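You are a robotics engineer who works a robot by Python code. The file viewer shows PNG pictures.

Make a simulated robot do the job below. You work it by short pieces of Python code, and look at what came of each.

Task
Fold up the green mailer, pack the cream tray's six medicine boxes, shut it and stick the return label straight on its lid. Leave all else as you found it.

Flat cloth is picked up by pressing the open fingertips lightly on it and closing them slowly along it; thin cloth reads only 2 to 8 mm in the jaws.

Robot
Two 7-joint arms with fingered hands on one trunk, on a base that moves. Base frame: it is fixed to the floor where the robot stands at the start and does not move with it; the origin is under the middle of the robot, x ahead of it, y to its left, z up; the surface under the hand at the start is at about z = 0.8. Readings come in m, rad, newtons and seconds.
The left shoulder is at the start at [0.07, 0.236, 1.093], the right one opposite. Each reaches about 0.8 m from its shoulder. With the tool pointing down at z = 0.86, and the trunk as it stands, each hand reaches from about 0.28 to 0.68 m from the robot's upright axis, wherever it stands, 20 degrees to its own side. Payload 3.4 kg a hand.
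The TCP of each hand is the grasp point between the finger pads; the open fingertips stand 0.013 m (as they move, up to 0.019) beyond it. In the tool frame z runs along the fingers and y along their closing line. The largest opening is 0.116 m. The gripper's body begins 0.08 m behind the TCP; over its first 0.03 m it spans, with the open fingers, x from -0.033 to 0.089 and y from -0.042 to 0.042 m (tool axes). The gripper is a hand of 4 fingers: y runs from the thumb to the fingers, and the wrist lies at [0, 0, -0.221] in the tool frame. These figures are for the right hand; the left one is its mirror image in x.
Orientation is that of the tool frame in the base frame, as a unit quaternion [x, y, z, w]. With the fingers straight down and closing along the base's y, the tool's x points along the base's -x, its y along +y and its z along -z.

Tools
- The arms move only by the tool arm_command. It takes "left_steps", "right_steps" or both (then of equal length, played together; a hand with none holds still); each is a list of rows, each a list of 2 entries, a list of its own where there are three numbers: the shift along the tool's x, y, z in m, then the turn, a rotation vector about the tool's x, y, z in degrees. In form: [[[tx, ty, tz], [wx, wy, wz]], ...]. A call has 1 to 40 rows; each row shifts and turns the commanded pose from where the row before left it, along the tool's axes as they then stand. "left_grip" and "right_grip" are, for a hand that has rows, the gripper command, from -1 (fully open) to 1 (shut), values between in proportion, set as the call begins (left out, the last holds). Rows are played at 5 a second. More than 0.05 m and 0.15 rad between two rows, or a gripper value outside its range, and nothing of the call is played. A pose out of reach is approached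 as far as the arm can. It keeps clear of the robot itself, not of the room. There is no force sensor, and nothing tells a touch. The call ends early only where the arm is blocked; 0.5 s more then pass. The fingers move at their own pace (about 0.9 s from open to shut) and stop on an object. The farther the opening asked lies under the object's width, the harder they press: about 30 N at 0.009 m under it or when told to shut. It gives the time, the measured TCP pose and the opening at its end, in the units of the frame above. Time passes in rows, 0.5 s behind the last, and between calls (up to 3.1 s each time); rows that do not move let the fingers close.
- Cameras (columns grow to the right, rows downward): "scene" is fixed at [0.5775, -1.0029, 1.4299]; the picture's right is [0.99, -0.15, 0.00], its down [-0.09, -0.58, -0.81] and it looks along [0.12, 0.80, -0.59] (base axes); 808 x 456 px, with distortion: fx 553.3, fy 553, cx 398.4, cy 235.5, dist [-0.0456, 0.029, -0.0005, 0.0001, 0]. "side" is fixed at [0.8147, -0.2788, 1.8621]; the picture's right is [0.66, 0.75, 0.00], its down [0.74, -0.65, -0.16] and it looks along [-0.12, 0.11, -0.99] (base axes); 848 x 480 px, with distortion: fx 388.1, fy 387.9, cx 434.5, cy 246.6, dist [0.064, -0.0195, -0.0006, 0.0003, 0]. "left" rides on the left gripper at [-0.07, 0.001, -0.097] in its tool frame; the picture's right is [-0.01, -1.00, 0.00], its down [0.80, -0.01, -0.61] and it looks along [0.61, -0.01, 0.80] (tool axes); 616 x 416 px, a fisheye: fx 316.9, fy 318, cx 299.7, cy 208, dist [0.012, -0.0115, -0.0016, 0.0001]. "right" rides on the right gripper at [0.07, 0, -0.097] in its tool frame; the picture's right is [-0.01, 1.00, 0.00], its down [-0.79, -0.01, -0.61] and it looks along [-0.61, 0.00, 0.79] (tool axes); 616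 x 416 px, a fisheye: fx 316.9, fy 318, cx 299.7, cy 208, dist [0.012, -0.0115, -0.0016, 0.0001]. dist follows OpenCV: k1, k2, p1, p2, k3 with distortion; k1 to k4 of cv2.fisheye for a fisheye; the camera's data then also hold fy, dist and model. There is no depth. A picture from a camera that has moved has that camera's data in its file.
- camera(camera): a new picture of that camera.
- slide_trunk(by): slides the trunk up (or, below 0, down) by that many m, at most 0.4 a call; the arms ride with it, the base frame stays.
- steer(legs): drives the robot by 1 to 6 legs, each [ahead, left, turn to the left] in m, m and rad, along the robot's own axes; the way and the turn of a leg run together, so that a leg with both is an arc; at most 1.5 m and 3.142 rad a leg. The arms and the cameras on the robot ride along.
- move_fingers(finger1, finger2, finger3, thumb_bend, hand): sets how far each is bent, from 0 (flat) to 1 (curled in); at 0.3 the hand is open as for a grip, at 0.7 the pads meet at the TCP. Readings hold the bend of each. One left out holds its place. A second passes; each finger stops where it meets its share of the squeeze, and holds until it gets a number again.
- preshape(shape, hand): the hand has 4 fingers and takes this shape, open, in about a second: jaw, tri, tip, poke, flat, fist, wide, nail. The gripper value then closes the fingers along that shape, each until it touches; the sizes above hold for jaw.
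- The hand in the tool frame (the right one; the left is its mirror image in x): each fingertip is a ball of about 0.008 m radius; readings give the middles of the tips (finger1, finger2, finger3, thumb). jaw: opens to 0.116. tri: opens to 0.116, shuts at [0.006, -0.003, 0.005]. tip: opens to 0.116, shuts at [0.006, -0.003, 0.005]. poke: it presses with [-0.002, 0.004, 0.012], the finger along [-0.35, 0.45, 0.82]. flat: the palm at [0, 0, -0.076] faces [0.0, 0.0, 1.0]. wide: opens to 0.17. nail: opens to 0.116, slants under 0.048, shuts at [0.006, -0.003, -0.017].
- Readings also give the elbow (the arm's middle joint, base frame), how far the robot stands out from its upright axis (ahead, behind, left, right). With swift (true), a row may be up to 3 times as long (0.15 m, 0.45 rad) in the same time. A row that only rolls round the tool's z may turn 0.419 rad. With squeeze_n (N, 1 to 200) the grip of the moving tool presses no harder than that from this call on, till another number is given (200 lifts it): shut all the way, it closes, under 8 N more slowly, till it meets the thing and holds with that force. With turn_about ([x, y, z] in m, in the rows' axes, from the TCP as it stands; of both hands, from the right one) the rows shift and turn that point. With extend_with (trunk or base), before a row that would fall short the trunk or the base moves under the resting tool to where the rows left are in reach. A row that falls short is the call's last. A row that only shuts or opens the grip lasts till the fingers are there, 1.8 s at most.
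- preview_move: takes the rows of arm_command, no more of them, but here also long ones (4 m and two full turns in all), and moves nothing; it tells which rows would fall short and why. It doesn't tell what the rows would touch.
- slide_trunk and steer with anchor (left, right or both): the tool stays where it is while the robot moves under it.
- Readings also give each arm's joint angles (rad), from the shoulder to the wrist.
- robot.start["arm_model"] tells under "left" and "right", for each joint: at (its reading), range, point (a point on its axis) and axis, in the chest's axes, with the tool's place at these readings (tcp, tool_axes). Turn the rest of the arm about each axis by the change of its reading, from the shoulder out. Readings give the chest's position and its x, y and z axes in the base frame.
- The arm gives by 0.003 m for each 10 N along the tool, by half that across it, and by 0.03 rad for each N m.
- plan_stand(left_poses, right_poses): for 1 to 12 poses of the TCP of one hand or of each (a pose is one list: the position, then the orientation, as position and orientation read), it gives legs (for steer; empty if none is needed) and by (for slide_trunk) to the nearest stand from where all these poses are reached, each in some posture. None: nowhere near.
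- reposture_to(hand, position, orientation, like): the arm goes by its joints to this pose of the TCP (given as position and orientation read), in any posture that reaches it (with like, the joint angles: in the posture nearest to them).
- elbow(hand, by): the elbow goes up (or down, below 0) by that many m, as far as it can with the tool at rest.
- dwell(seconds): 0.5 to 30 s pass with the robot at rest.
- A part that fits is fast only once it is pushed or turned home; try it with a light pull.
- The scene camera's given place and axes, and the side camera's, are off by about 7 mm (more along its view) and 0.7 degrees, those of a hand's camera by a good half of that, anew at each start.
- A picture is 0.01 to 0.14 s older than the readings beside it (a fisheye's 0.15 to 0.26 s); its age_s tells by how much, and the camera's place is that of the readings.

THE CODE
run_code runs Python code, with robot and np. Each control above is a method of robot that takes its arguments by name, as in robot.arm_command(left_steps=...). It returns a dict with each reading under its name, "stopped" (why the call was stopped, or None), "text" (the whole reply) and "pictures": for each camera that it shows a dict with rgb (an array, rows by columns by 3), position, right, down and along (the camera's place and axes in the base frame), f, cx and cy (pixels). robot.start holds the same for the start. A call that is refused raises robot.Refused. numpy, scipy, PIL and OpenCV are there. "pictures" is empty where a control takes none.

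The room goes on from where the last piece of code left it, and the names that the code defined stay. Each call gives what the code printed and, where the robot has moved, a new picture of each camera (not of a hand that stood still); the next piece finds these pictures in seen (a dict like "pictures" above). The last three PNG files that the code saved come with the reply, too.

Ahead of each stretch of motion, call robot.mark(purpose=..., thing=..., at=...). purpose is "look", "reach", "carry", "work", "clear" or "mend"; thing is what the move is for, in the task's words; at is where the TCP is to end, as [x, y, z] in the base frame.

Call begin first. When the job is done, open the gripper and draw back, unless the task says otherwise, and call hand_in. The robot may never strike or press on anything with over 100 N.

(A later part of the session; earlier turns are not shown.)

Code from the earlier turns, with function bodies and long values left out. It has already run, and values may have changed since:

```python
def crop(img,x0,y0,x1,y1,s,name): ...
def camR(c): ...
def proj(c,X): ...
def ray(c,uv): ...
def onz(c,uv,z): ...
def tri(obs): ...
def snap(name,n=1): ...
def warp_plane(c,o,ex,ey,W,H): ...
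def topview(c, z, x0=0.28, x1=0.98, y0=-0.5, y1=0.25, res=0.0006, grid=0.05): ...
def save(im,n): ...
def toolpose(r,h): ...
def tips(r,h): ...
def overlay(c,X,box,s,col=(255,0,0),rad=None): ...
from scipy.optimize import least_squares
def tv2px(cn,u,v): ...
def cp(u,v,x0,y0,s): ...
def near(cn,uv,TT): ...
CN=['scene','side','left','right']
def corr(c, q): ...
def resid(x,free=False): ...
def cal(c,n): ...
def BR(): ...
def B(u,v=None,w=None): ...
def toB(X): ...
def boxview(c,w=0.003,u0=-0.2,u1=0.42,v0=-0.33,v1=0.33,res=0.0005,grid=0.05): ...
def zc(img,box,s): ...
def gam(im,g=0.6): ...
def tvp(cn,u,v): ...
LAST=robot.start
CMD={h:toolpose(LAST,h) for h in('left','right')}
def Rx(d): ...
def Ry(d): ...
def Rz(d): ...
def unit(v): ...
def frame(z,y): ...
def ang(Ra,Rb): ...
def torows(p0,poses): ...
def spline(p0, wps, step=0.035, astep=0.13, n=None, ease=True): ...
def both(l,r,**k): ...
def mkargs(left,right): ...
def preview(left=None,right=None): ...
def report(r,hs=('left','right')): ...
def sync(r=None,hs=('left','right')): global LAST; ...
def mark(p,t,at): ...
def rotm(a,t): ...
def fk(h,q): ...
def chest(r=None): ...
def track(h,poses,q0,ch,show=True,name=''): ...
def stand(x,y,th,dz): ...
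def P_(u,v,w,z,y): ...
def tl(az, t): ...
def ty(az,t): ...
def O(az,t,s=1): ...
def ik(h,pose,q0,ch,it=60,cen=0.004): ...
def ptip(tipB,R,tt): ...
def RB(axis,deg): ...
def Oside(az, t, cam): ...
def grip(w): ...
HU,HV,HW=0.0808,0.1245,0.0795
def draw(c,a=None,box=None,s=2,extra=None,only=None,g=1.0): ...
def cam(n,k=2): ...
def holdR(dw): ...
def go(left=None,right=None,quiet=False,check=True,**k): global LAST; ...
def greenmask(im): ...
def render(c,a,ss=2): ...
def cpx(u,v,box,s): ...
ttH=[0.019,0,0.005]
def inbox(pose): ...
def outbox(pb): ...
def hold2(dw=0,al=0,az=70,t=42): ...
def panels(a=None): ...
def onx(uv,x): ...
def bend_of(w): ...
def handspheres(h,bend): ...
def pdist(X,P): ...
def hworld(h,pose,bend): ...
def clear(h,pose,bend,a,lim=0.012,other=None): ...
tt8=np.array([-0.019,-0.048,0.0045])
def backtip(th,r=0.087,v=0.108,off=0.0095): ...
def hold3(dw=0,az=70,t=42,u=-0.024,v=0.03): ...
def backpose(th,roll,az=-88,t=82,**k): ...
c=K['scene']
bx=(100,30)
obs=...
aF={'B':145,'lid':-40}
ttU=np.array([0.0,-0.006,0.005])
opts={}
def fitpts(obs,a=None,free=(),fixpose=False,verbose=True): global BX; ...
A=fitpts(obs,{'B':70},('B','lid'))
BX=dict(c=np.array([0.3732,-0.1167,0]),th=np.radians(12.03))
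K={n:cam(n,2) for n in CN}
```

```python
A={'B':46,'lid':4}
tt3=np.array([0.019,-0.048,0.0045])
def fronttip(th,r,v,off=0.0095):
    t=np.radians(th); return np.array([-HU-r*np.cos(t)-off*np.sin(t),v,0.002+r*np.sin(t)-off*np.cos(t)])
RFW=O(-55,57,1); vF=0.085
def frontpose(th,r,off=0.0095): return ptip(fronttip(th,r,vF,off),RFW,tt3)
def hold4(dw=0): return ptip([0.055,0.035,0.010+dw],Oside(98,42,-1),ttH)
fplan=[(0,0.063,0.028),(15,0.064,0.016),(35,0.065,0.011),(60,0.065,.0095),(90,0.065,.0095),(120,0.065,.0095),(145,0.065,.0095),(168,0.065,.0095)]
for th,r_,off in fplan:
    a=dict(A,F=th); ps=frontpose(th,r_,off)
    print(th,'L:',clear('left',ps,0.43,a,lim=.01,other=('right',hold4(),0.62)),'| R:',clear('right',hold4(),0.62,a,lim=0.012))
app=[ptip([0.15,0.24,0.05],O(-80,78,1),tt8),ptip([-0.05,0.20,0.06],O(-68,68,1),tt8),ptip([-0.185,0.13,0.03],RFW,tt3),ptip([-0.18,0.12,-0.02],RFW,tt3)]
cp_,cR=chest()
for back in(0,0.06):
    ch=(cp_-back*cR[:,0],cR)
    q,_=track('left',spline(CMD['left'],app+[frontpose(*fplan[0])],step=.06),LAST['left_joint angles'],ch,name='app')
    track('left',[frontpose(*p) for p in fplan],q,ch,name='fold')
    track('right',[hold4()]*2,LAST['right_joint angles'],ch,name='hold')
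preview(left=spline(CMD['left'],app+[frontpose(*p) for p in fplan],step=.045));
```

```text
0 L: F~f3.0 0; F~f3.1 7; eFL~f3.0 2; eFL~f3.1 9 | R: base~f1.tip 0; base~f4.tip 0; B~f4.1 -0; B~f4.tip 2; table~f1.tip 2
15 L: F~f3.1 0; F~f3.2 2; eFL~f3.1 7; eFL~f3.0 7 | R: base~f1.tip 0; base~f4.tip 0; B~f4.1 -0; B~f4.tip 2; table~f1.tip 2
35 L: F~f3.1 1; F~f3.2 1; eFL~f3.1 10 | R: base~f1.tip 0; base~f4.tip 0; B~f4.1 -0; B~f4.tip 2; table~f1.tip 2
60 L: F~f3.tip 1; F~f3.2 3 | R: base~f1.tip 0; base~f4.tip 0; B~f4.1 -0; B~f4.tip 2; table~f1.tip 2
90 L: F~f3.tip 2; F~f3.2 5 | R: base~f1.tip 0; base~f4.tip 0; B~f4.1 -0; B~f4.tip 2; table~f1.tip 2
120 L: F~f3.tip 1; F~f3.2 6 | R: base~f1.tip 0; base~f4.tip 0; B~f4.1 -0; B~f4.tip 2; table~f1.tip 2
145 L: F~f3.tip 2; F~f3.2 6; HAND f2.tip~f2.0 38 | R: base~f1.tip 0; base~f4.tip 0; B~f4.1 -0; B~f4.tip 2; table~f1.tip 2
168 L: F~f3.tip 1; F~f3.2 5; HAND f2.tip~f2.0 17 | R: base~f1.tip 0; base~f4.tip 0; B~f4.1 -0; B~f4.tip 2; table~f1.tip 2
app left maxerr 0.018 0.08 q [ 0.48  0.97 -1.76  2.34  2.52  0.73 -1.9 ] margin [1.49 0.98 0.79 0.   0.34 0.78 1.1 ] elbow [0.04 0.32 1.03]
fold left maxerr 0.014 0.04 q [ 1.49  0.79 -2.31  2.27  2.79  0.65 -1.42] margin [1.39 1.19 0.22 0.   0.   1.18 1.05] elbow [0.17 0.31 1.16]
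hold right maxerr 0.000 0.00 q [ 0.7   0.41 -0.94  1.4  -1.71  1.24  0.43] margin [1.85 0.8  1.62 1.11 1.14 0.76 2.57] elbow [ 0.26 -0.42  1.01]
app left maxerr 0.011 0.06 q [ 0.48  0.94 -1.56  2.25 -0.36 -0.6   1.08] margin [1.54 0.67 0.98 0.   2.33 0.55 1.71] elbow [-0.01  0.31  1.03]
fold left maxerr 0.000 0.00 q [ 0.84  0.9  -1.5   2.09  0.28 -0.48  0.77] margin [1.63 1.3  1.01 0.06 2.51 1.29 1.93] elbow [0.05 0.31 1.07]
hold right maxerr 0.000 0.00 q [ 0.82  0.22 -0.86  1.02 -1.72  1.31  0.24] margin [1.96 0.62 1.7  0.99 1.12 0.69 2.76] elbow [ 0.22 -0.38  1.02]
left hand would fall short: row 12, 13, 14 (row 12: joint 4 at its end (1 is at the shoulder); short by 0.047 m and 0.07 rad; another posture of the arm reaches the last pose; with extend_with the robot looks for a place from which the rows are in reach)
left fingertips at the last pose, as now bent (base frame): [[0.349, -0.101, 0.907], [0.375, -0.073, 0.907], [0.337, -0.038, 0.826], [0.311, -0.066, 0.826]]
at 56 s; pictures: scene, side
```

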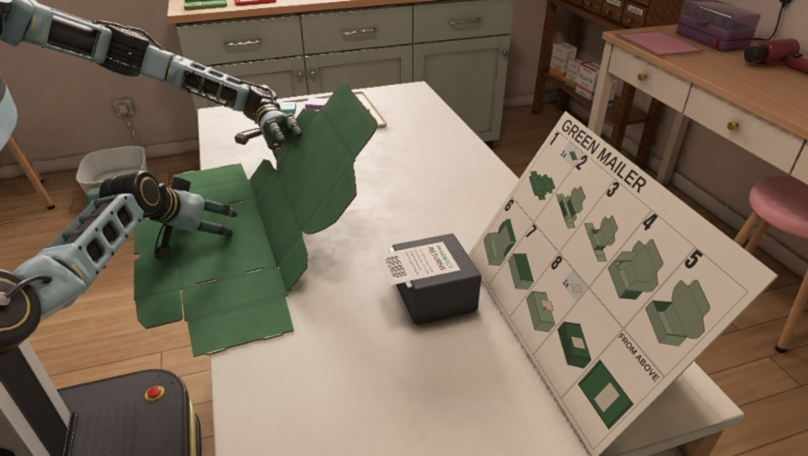

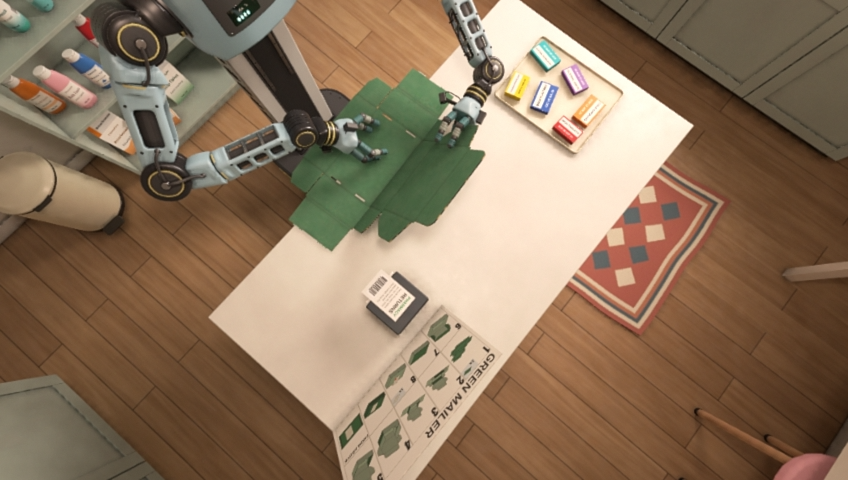

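```python
def hold4(dw=0): return ptip([0.048,0.035,0.010+dw],Oside(92,42,-1),ttH)
cr=CMD['right']; cl=CMD['left']
mark('clear','green mailer back wall',B(0.03,0.2,0.1))
l,rr=both([(cl[0]+BR()@[0,0.115,0.0],cl[1]),ptip([0.02,0.21,0.07],O(-70,70,1),tt8)],[(cr[0]+[0,0,0.014],cr[1]),ptip([0.03,0.03,0.028],Oside(80,42,-1),ttH)])
for ps in l[::2]: print(clear('left',ps,0.43,A,lim=0.006))
r=go(l,rr,right_grip=grip(0.02))
mark('reach','green mailer front wall',frontpose(*fplan[0])[0])
r=robot.steer(legs=[[-0.10,0,0]]); sync(r); report(r); print(r['robot x, y, heading'])
app=[ptip([-0.19,0.14,0.035],RFW,tt3),ptip([-0.185,0.125,-0.02],RFW,tt3),frontpose(*fplan[0])]
l,rr=both(app,[hold4(0.012)],step=0.03)
l+=[l[-1]]*2; rr+=[hold4(0.002),hold4(-0.003)]
for ps in l: print(clear('left',ps,0.43,A,lim=0.004))
preview(l+spline(l[-1],[frontpose(*p) for p in fplan[1:]],step=0.02),rr);
```

```text
wL~f2.tip -1; wL~f2.2 1




left at [0.3719 0.0932 0.9182] box [0.0425 0.2056 0.1172] err mm [0.5 0.5 0.6] deg 0.3 w 0.08 q [ 0.71  1.38 -1.29  1.95 -0.26  0.5   1.24]
right at [ 0.3946 -0.0706  0.8455] box [0.0305 0.0406 0.0445] err mm [-1.3  0.   0.1] deg 0.3 w 0.0205 q [ 0.87  0.71 -1.31  1.8  -1.77  0.82  1.02]
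left at [0.274  0.0773 0.9175] box [-0.0566  0.2104  0.1165] err mm [0. 0. 0.] deg 0.0 w 0.08 q [ 0.71  1.38 -1.29  1.96 -0.26  0.5   1.24]
right at [ 0.2961 -0.0861  0.846 ] box [-0.069  0.046  0.045] err mm [0. 0. 0.] deg 0.0 w 0.0205 q [ 0.87  0.71 -1.31  1.8  -1.77  0.82  1.02]
[-0.1363, -0.1575, 0.153]











F~f3.0 0; eFL~f3.0 2
F~f3.0 0; eFL~f3.0 2
F~f3.0 0; eFL~f3.0 2
left hand would fall short: row 6 (row 6: joint 4 at its end (1 is at the shoulder); short by 0.007 m and 0.017 rad; another posture of the arm reaches the last pose; with extend_with the robot looks for a place from which the rows are in reach)
left fingertips at the last pose, as now bent (base frame): [[0.349, -0.1, 0.907], [0.375, -0.072, 0.907], [0.337, -0.037, 0.826], [0.311, -0.065, 0.826]]
right fingertips at the last pose, as now bent (base frame): [[0.396, -0.076, 0.808], [0.389, -0.049, 0.833], [0.424, -0.04, 0.833], [0.431, -0.068, 0.809]]
at 61 s; pictures: scene, right, left, side
```

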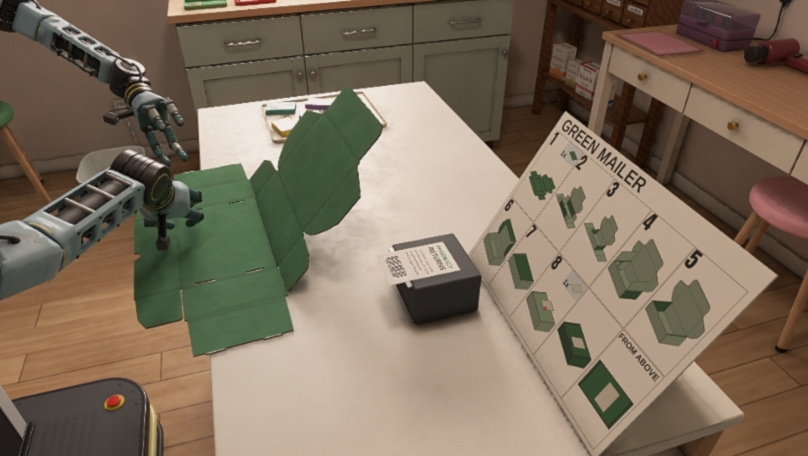

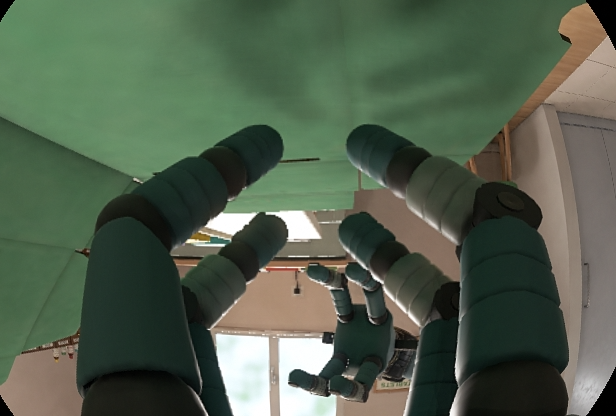

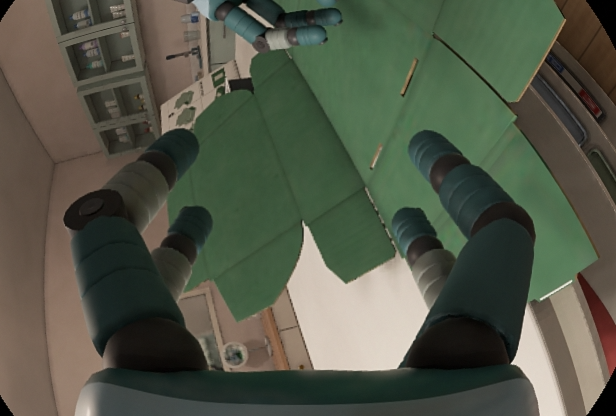

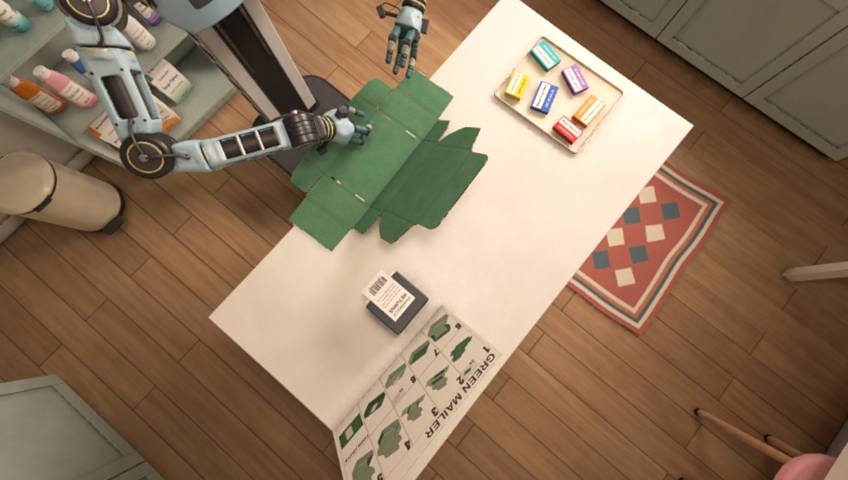

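```python
app=[ptip([-0.135,0.17,0.035],O(-64,63,1),tt3),ptip([-0.178,0.128,0.008],O(-58,60,1),tt3),ptip([-0.172,0.112,-0.024],RFW,tt3),frontpose(*fplan[0])]
l,rr=both(app,[hold4(0.012)],step=0.03)
l+=[l[-1]]*2; rr+=[hold4(0.002),hold4(-0.003)]
for ps in l: print(clear('left',ps,0.43,A,lim=0.004),end='|')
r=go(l,rr); print(np.round(toB(tips(r,'right')),4))
mark('work','green mailer front wall',frontpose(*fplan[-1])[0])
r=go(spline(CMD['left'],[frontpose(*p) for p in fplan[1:5]],step=0.018))
K={n:cam(n,2) for n in CN}
save(draw(K['scene'],dict(A,F=90),(100,30,420,370),3),'a.png');save(draw(K['side'],dict(A,F=90),(270,40,520,270),4.5),'b.png')
```

```text
||||||||||F~f3.0 0; eFL~f3.0 2|F~f3.0 0; eFL~f3.0 2|F~f3.0 0; eFL~f3.0 2|left at [ 0.2193 -0.091   0.8179] box [-0.1452  0.0572  0.0169] err mm [1.4 1.4 0.2] deg 0.1 w 0.08 q [ 0.65  0.92 -1.62  2.18 -0.26 -0.56  1.11]
right at [ 0.4106 -0.062   0.8286] box [0.048  0.0457 0.0276] err mm [ 0.4 -0.1  4.2] deg 0.1 w 0.0187 q [ 1.02  0.26 -1.2   0.9  -1.4   1.12  0.26]
[[0.0302 0.0345 0.0109]
 [0.0286 0.0625 0.0369]
 [0.065  0.0644 0.0368]
 [0.0646 0.0366 0.0129]]
left at [ 0.2711 -0.0798  0.9103] box [-0.0922  0.0574  0.1093] err mm [ 0.9  1.6 -0.4] deg 0.4 w 0.0794 q [ 1.    0.97 -1.62  2.3   0.23 -0.61  0.93]
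at 68 s; pictures: scene, right, left, side, a.png, b.png
```

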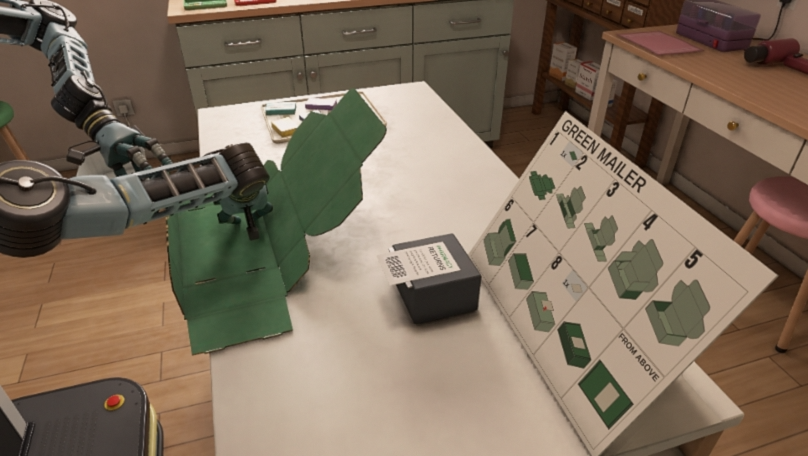

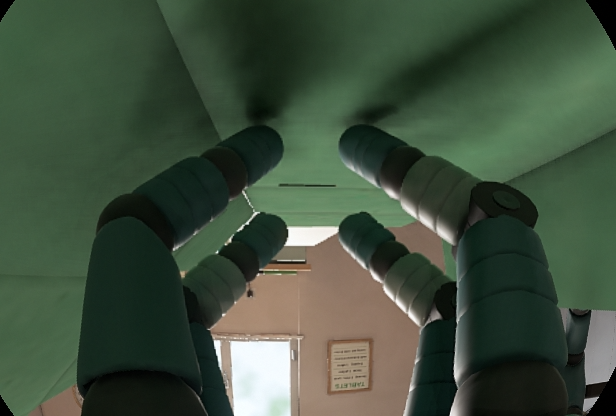

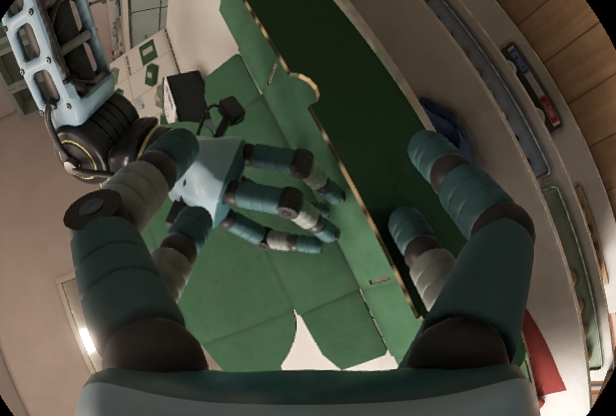

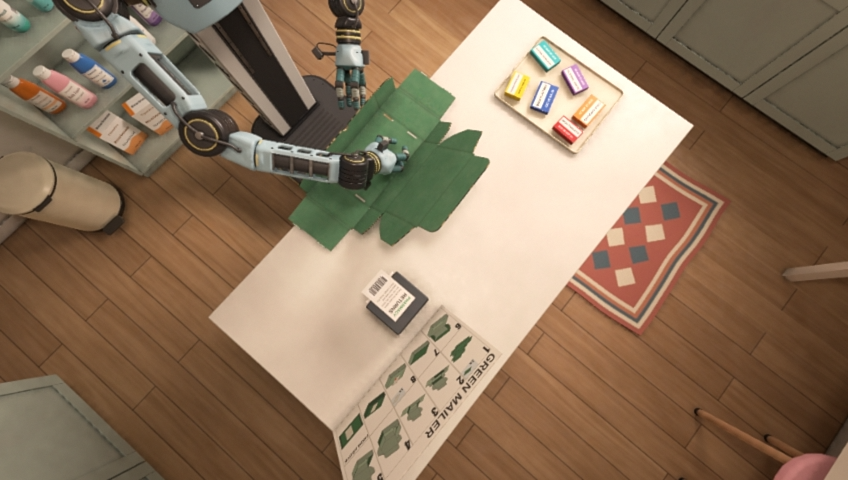

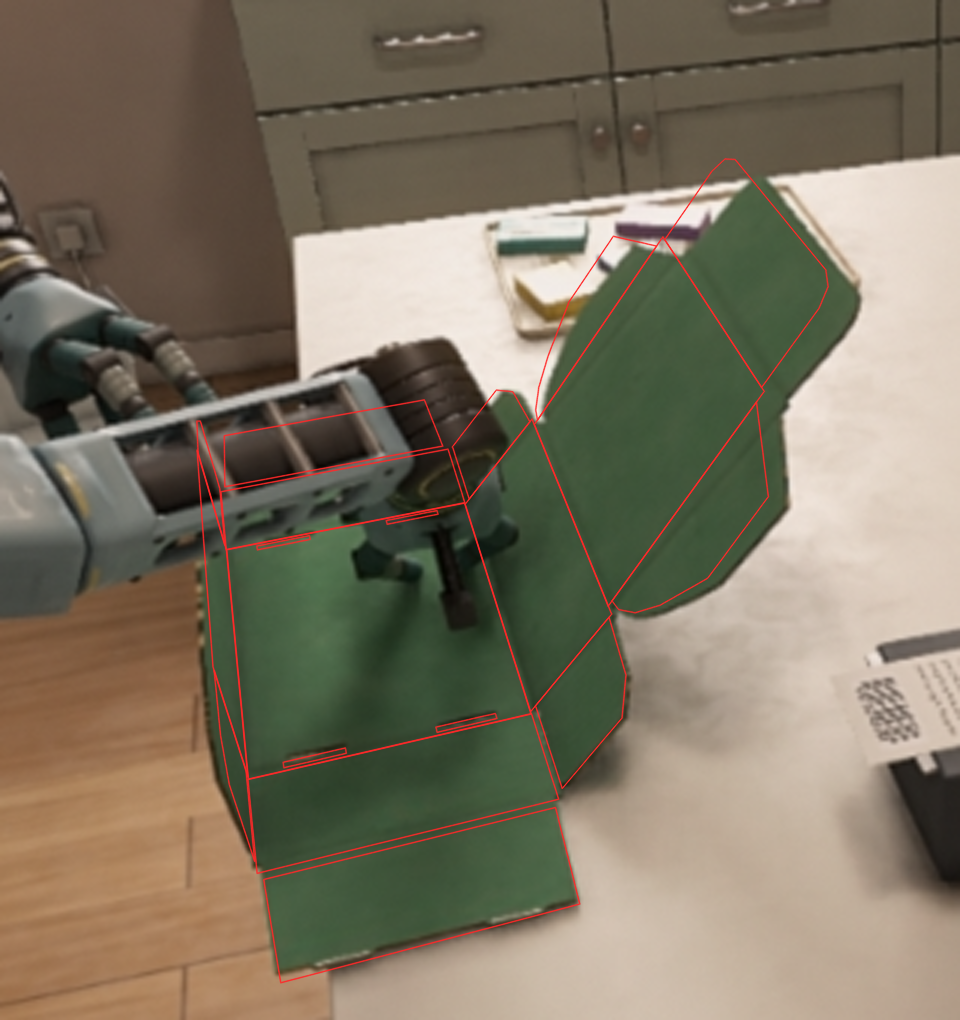

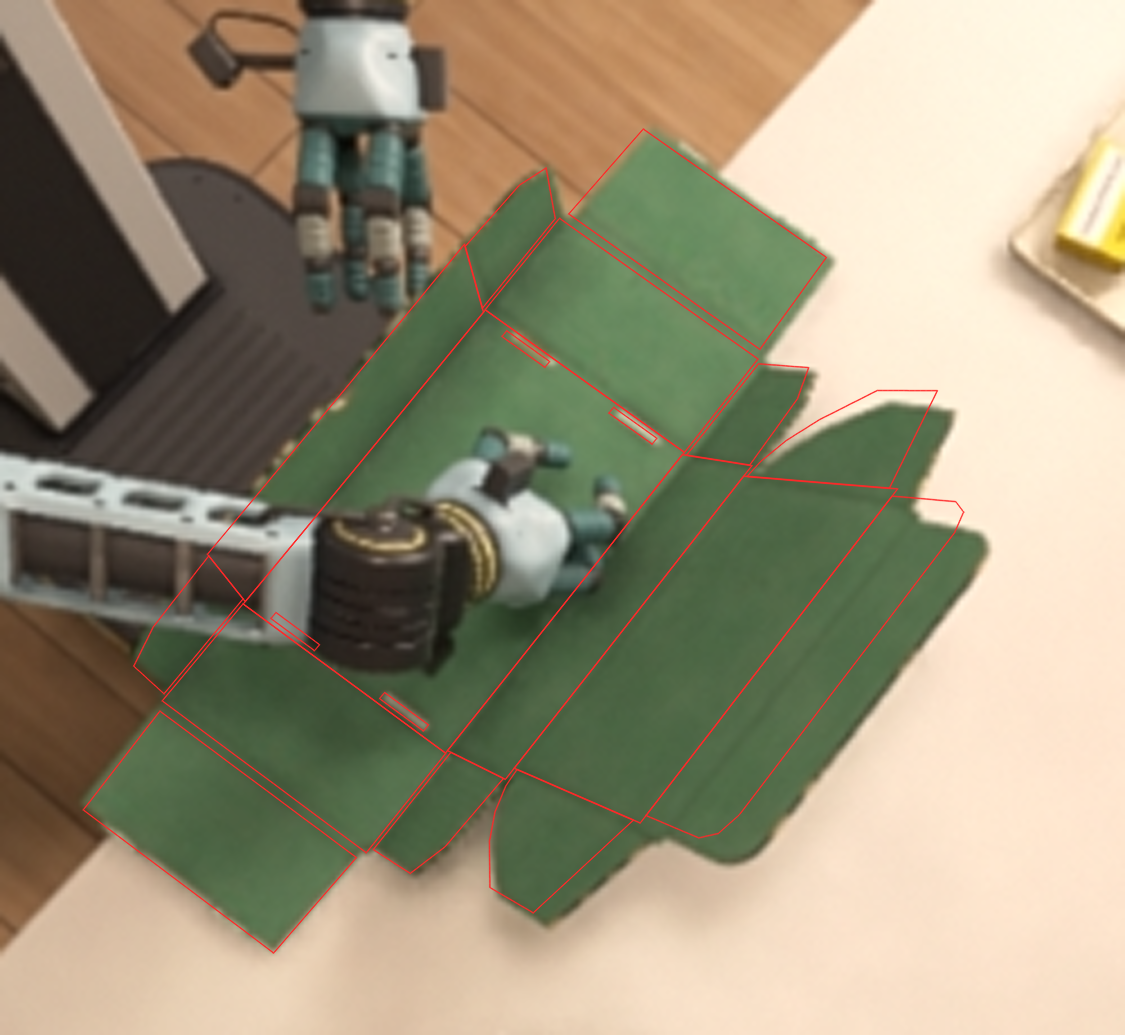

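```python
l=spline(CMD['left'],[frontpose(*p) for p in fplan[5:]],step=0.018); l+=[l[-1]]*10
r=go(l); print(r['t'])
K={n:cam(n,2) for n in CN}
a1=draw(K['side'],dict(A,F=168),(270,40,520,270),3.3)
mark('clear','green mailer front wall',frontpose(62,0.065,0.012)[0])
r=go(spline(CMD['left'],[frontpose(th,0.065,0.0105) for th in(145,120,90,62)],step=0.028)); print(r['t'])
K={n:cam(n,2) for n in CN}
save(np.hstack([a1,draw(K['side'],dict(A,F=70),(270,40,520,270),3.3)]),'b.png');save(draw(K['scene'],dict(A,F=70),(100,130,320,370),4),'a.png')
```

```text
left at [ 0.3354 -0.0682  0.8824] box [-0.0269  0.0553  0.0814] err mm [-4.9 -0.5 13.9] deg 1.3 w 0.0764 q [ 1.09  0.86 -1.67  2.    0.35 -0.44  0.85]
71.6
left at [ 0.2406 -0.0869  0.8988] box [-0.1235  0.0568  0.0978] err mm [-0.2  1.   0.6] deg 0.2 w 0.0798 q [ 0.91  0.98 -1.63  2.36  0.08 -0.66  0.99]
73.4
at 73 s; pictures: scene, left, side, b.png, a.png
```

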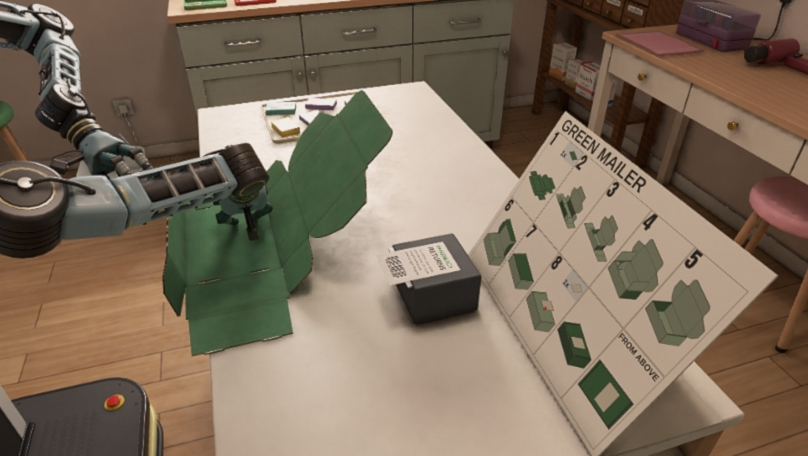

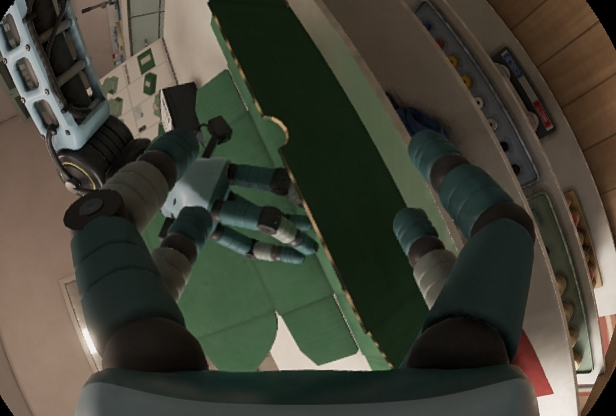

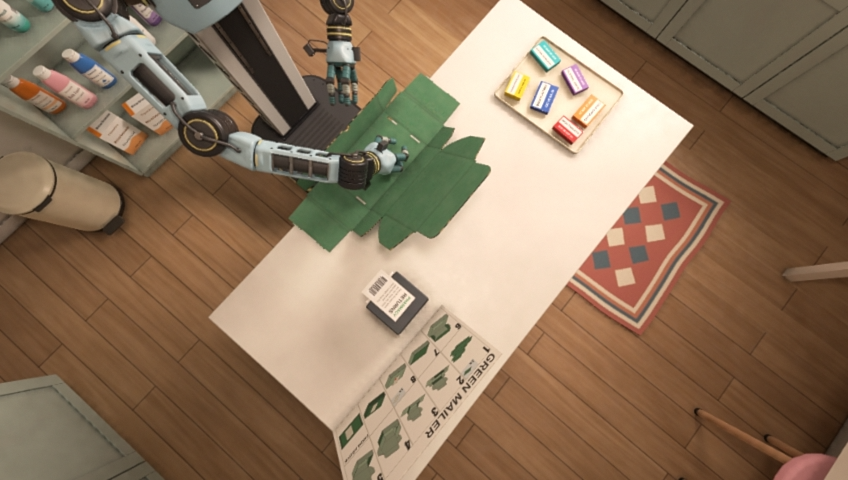

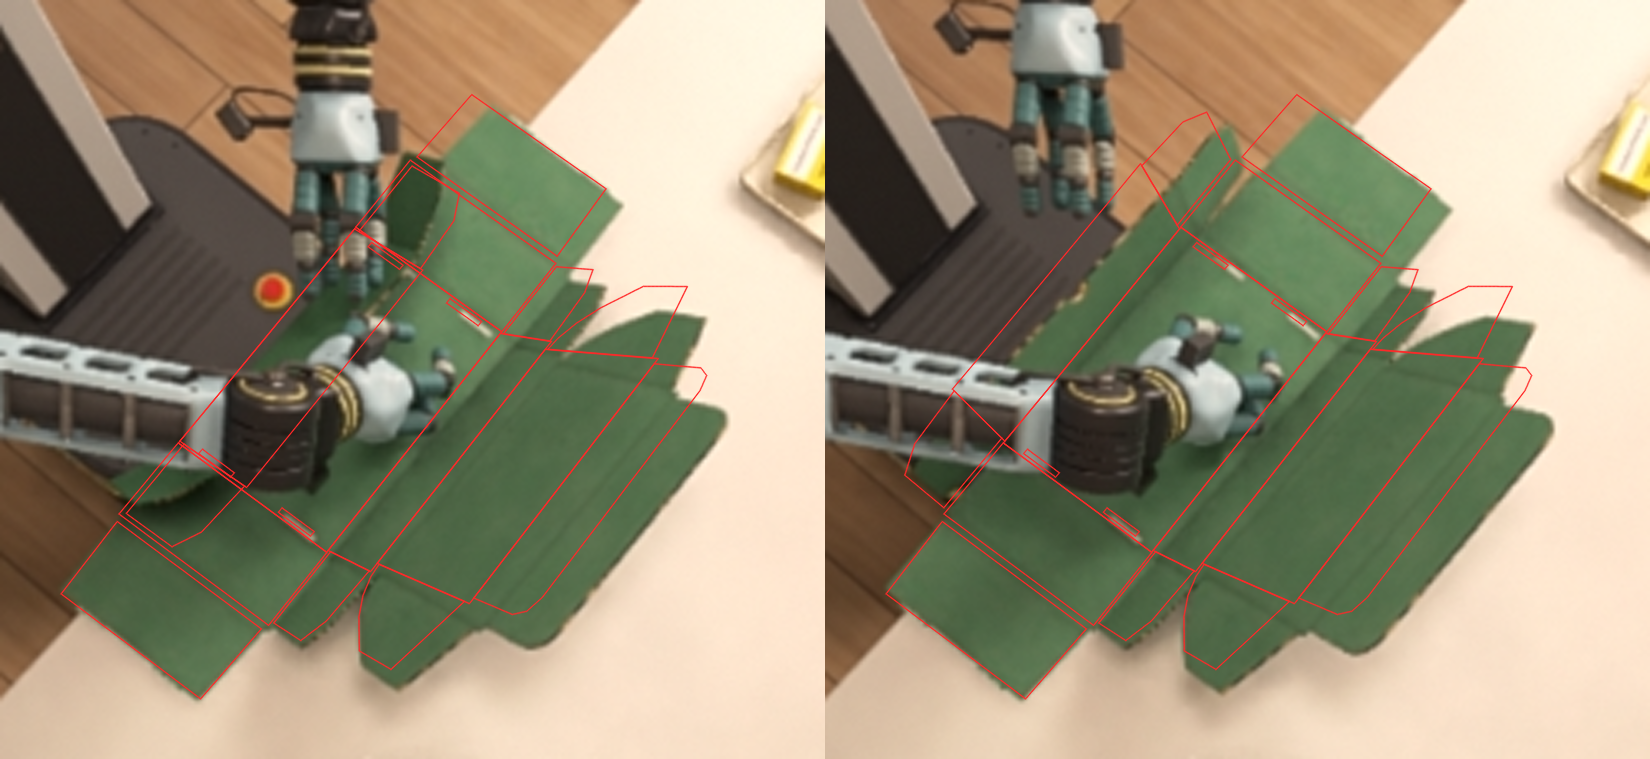

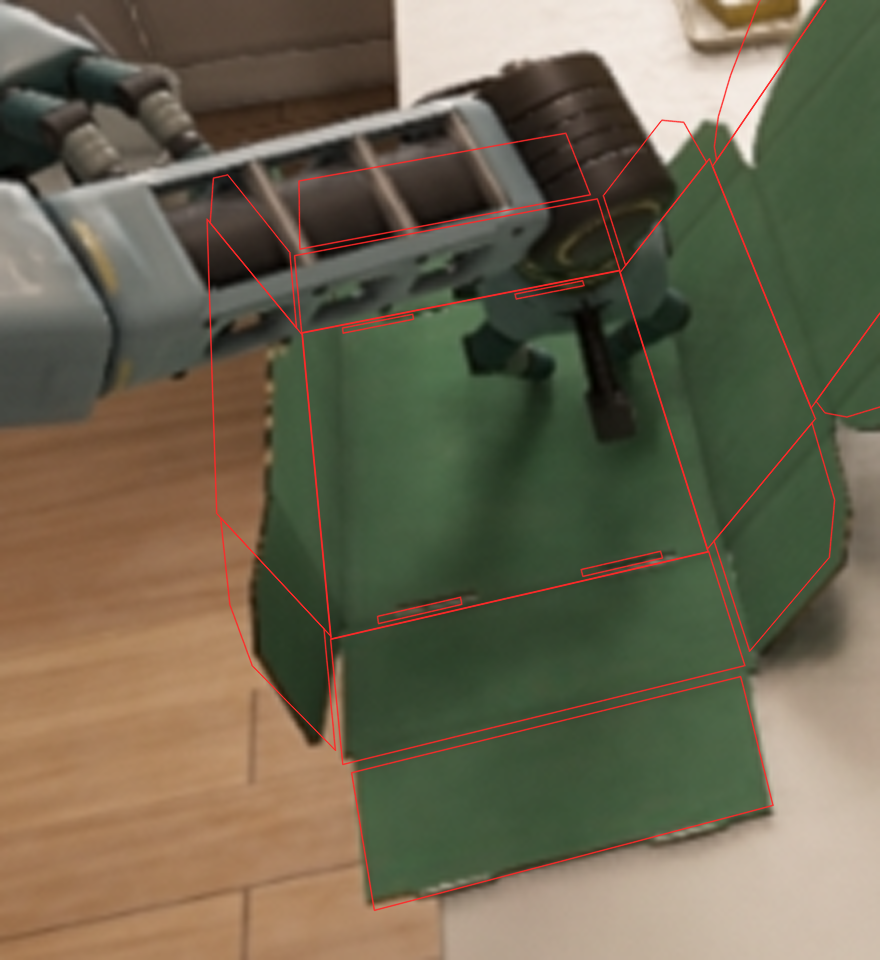

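```python
K={n:cam(n,5) for n in CN}
save(gam(zc(K['side']['rgb'],(280,60,500,260),6),0.8),'a.png')
save(gam(zc(K['scene']['rgb'],(140,180,340,370),6),0.7),'b.png')
save(gam(zc(K['right']['rgb'],(0,0,616,416),2.3),0.7),'c.png')
```

```text
at 73 s; pictures: a.png, b.png, c.png
```

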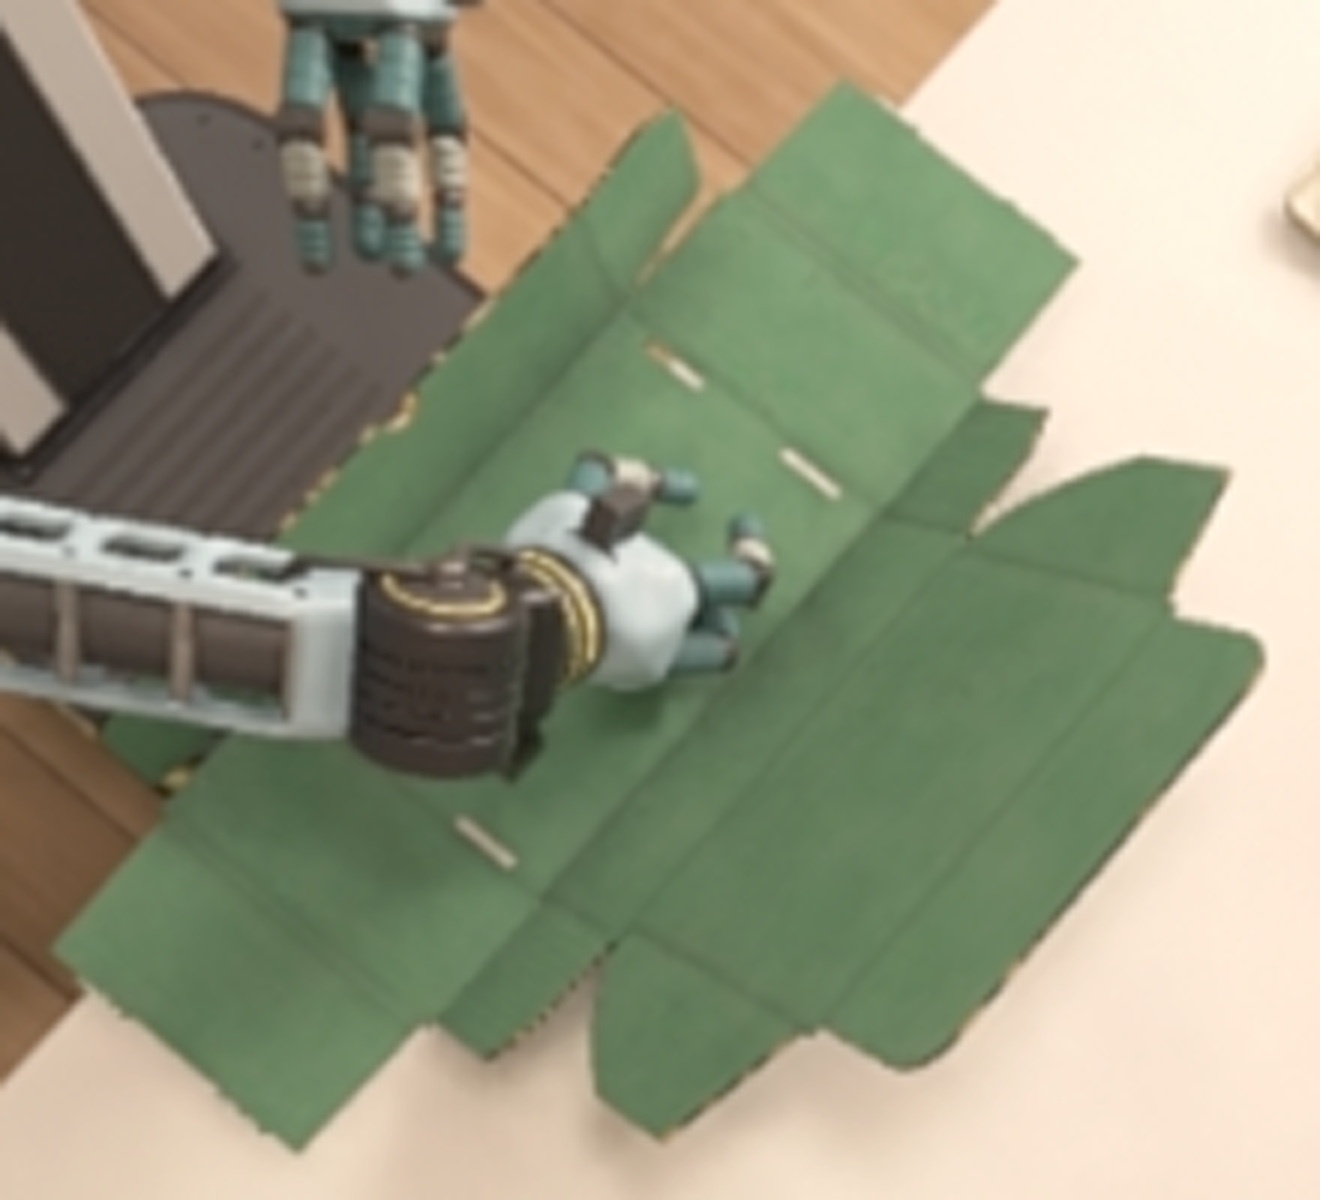

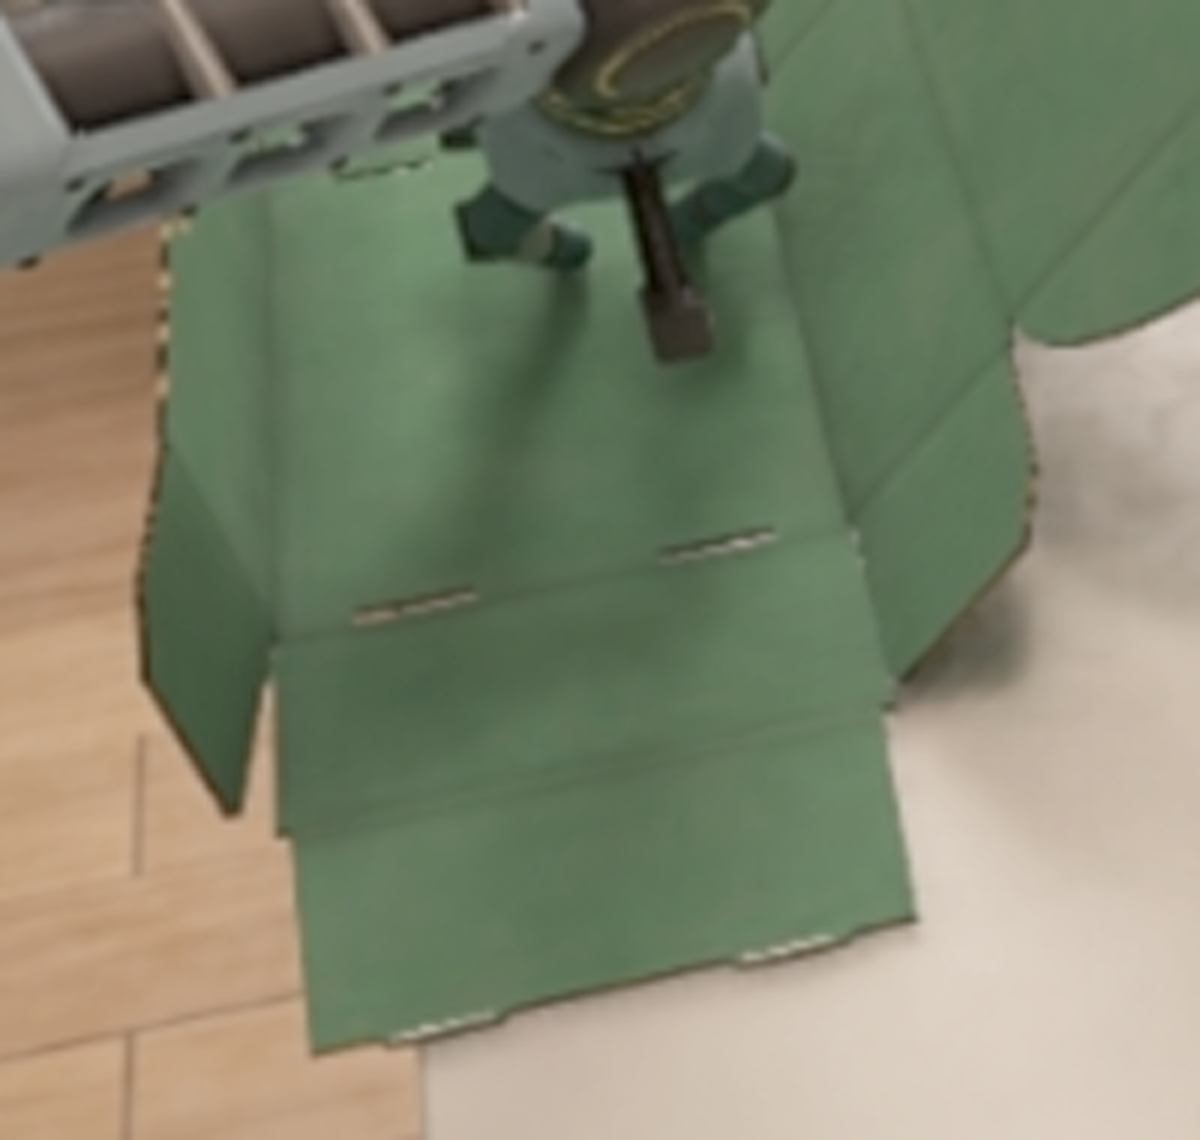

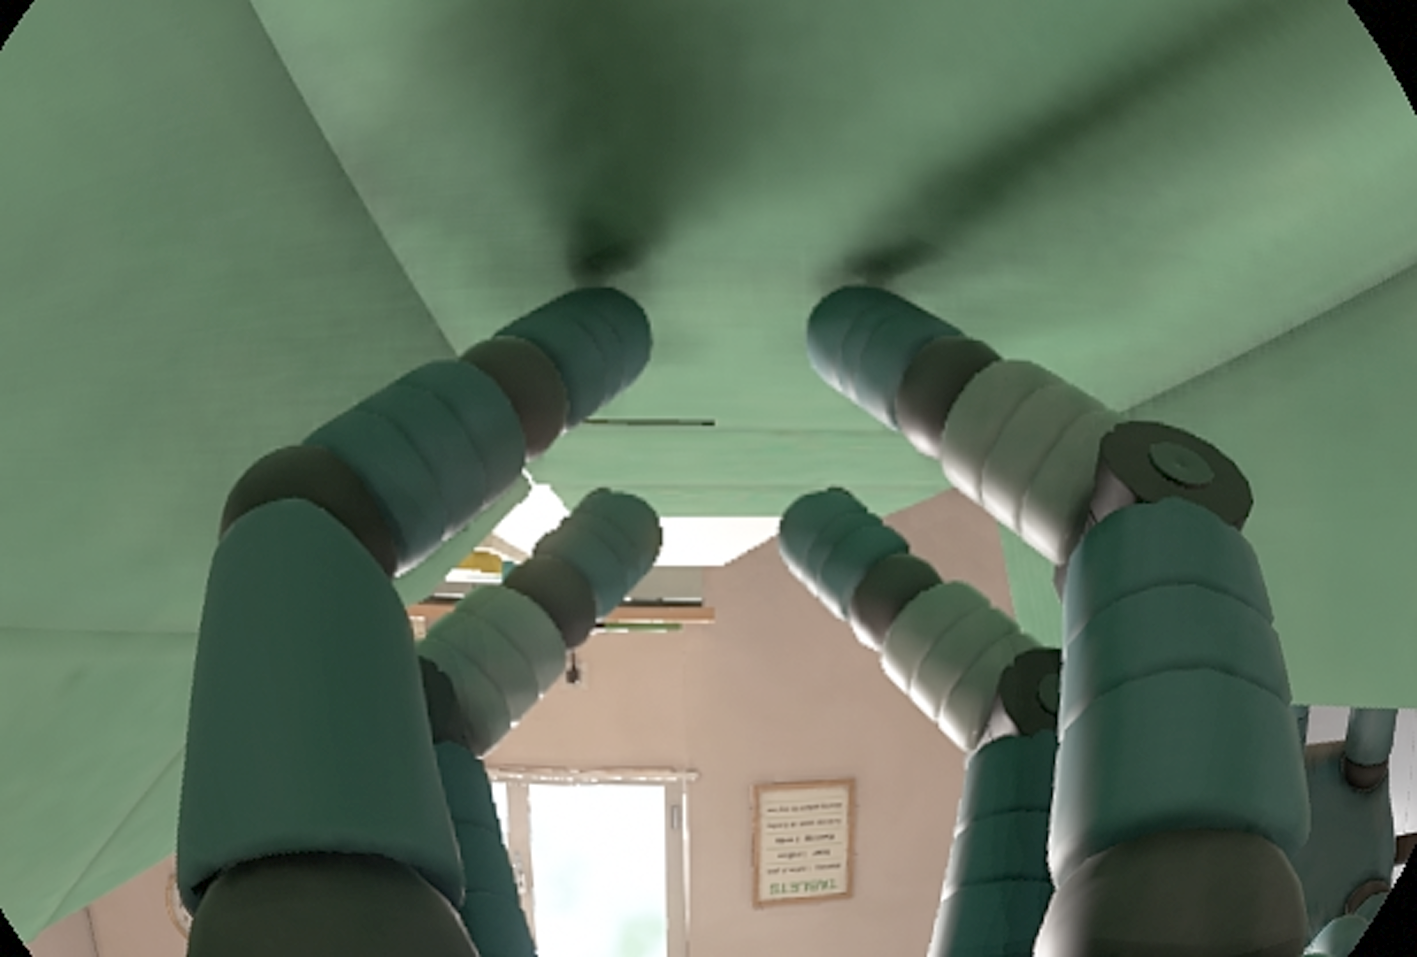

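```python
c=K['side'];bx=(280,60)
obs=[(c,cpx(u,v,bx,6),n,i) for u,v,n,i in [(842,76,'iL',1),(1081,261,'iL',2),(51,949,'iR',1),(298,1154,'iR',2),(673,107,'eFL',2),(699,180,'eFL',1),(590,218,'F',2),(1048,410,'eBL',2),(1230,469,'wL',5),(661,1138,'wR',5),(488,1058,'eBR',2),(968,538,'B',2),(612,940,'B',1)]]
c=K['scene'];bx=(140,180)
obs+=[(c,cpx(u,v,bx,6),n,i) for u,v,n,i in [(312,1053,'iR',1),(917,917,'iR',2),(232,815,'eFR',1),(146,675,'eFR',2),(168,445,'F',1),(1013,330,'B',1),(1030,540,'eBR',2)]]
A=fitpts(obs,{'F':80,'B':42,'lid':1},('F','B','lid','eFL','eFR','eBL','eBR','wL','wR'))
print(LAST['t'])
```

```text
pose [ 0.3862 -0.1142  0.    ] 9.15 {'F': 83.1, 'B': 46.2, 'lid': 2.7, 'eFL': -10.5, 'eFR': -9.7, 'eBL': -0.3, 'eBR': -1.5, 'wL': -6.4, 'wR': -7.6} res mm [2.5 0.2 2.  0.6 2.4 0.8 5.2 0.8 1.1 0.6 1.8 1.3 1.6 1.  0.5 2.2 1.2 5.6
 1.7 2.9]
73.4
at 73 s; pictures: none, as the robot has not moved
```

```python
A={'F':83,'B':46,'lid':3,'eFL':-10,'eFR':-10}
def earball(wall,side,th,e,r,s,off=0.0095):
    su=-1 if wall=='F' else 1; t=np.radians(th); e=np.radians(e)
    d=np.array([su*np.cos(t),0,np.sin(t)]); n=np.array([-su*np.sin(t),0,np.cos(t)]); vv=np.array([0,side,0.])
    return np.array([su*HU,side*.1225,.002])+r*d+s*(np.cos(e)*vv+np.sin(e)*n)+off*(np.sin(e)*vv-np.cos(e)*n)
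def earFL(e,s=0.06): return ptip(earball('F',1,83,e,0.038,s),O(np.interp(e,[-20,90,160],[-78,-86,-90]),72,1),tt8)
def hold5(dw=0): return ptip([0.014,-0.035,0.010+dw],Oside(88,42,-1),ttH)
for e in(-17,0,30,60,90,120,145,158):
    print(e,clear('left',earFL(e),0.43,dict(A,eFL=max(e,-10)),lim=0.008,other=('right',hold5(),0.45)))
print('R',clear('right',hold5(),0.45,A,lim=0.012))
def earBL(e,s=0.06,th=46): return ptip(earball('B',1,th,e,0.048,s),O(np.interp(e,[-10,90,160],[-86,-80,-82]),76,1)@Rz(35),tt8)
for e in(-8,0,30,60,90,120,145,158):
    print(e,clear('left',earBL(e),0.43,dict(A,eBL=max(e,0),eFL=80),lim=0.008,other=('right',hold5(),0.45)))
st=earFL(-17); pre=(st[0]+BR()@[-0.008,0.04,0],st[1])
l=spline(CMD['left'],[(B(-0.135,0.16,0.085),O(-68,66,1)),pre,st],step=0.03)
for ps in l: print(clear('left',ps,0.43,A,lim=0.004),end='|')
preview(l+[earFL(e) for e in(0,30,60,90,120,158)]);
cp_,cR=chest(); ch=(cp_+0.09*cR[:,0],cR)
track('left',[earBL(e) for e in(-8,-8,30,60,90,120,158)],[0.7,1.2,-1.3,1.5,-0.3,0.8,1.0],ch);
```

```text
-17 
0 eFL~f4.tip 1; eFL~f4.2 2
30 eFL~f4.tip 1; eFL~f4.2 5
60 eFL~f4.tip 1; eFL~f4.2 7
90 eFL~f4.tip 1; eFL~f4.2 7
120 eFL~f4.tip 1; eFL~f4.2 7
145 eFL~f4.tip 1; eFL~f4.2 5
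158 eFL~f4.tip 2; eFL~f4.2 4
R base~f1.tip 0; base~f4.tip 0; table~f1.tip 2
-8 eBL~f4.2 7; eBL~f4.1 8
0 eBL~f4.2 -1; eBL~f4.1 1
30 eBL~f4.tip 1; eBL~f4.2 4
60 eBL~f4.tip 2; eBL~f4.2 6
90 eBL~f4.tip 1; eBL~f4.2 7
120 eBL~f4.tip 1; eBL~f3.tip 5
145 eBL~f4.tip 1; eBL~f3.tip 5
158 eBL~f4.tip 2; eBL~f4.2 5
|||||||||every row is in reach
left fingertips at the last pose, as now bent (base frame): [[0.326, -0.082, 0.937], [0.364, -0.075, 0.937], [0.359, -0.047, 0.845], [0.322, -0.053, 0.845]]
 left maxerr 0.000 0.00 q [ 0.91  0.74 -1.34  1.43 -0.49  0.7   0.8 ] margin [2.02 1.07 1.23 0.87 2.37 0.81 2.19] elbow [0.13 0.29 1.06]
at 73 s; pictures: scene, side
```

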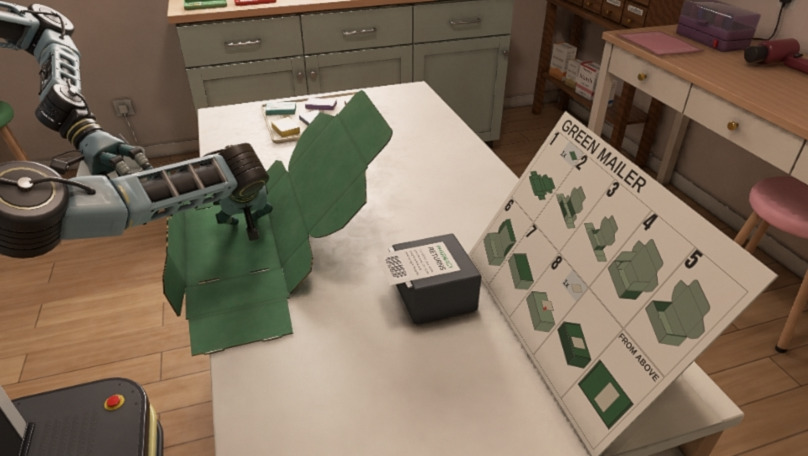

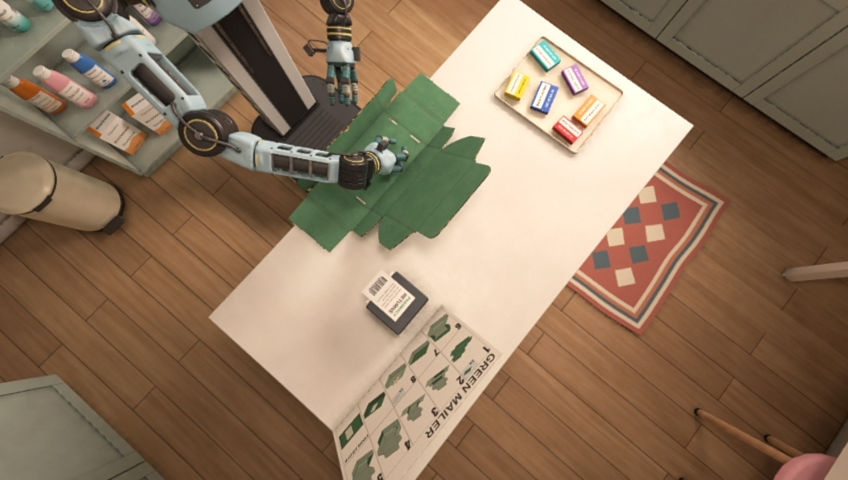

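```python
cr=CMD['right']
wl=[(B(-0.135,0.16,0.085),O(-68,66,1)),pre]
l=spline(CMD['left'],wl+[st],step=0.03); n=len(l)
rr=spline(cr,[(cr[0]+[0,0,0.012],cr[1]),hold5(0.01)],n=n-2)+[hold5(0.002),hold5(-0.003)]
rr[0]=(cr[0]+[0,0,0.008],cr[1]); rr[1]=(rr[1][0]*[1,1,0]+[0,0,max(rr[1][0][2],cr[0][2]+0.012)],rr[1][1])
mark('reach','green mailer front left ear',st[0])
r=go(l[:2],rr[:2],quiet=True)
r=go(l[2:],rr[2:],right_grip=grip(0.073)); print(np.round(toB(tips(r,'right')),4))
mark('work','green mailer front left ear',earFL(158)[0])
r=go([earFL(e) for e in(-10,2,16,30,44,58,72,84,90)])
K={n:cam(n,2) for n in CN}
save(draw(K['side'],dict(A,eFL=90),(290,50,500,250),5.5),'a.png');save(draw(K['right'],dict(A,eFL=90),None,2),'b.png')
```

```text
left at [0.2683 0.0419 0.8864] box [-0.0916  0.1729  0.0854] err mm [-0.5  2.2  1.9] deg 0.4 w 0.0797 q [ 1.26  1.18 -1.98  1.78  0.05  0.64  0.91]
right at [ 0.4046 -0.1358  0.8289] box [ 0.0147 -0.0242  0.0279] err mm [0.4 0.  4.5] deg 0.2 w 0.0719 q [ 0.93  0.56 -1.18  1.23 -1.4   1.03  0.39]
[[-0.03   -0.0339  0.0117]
 [-0.0285 -0.0046  0.037 ]
 [ 0.0599 -0.0091  0.037 ]
 [ 0.0585 -0.0362  0.0114]]
left at [0.3605 0.0078 0.8951] box [-0.006   0.1246  0.0941] err mm [0.2 1.8 0. ] deg 0.2 w 0.0791 q [ 1.32  0.8  -1.94  1.34  0.02  0.85  1.08]
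at 80 s; pictures: scene, right, left, side, a.png, b.png
```

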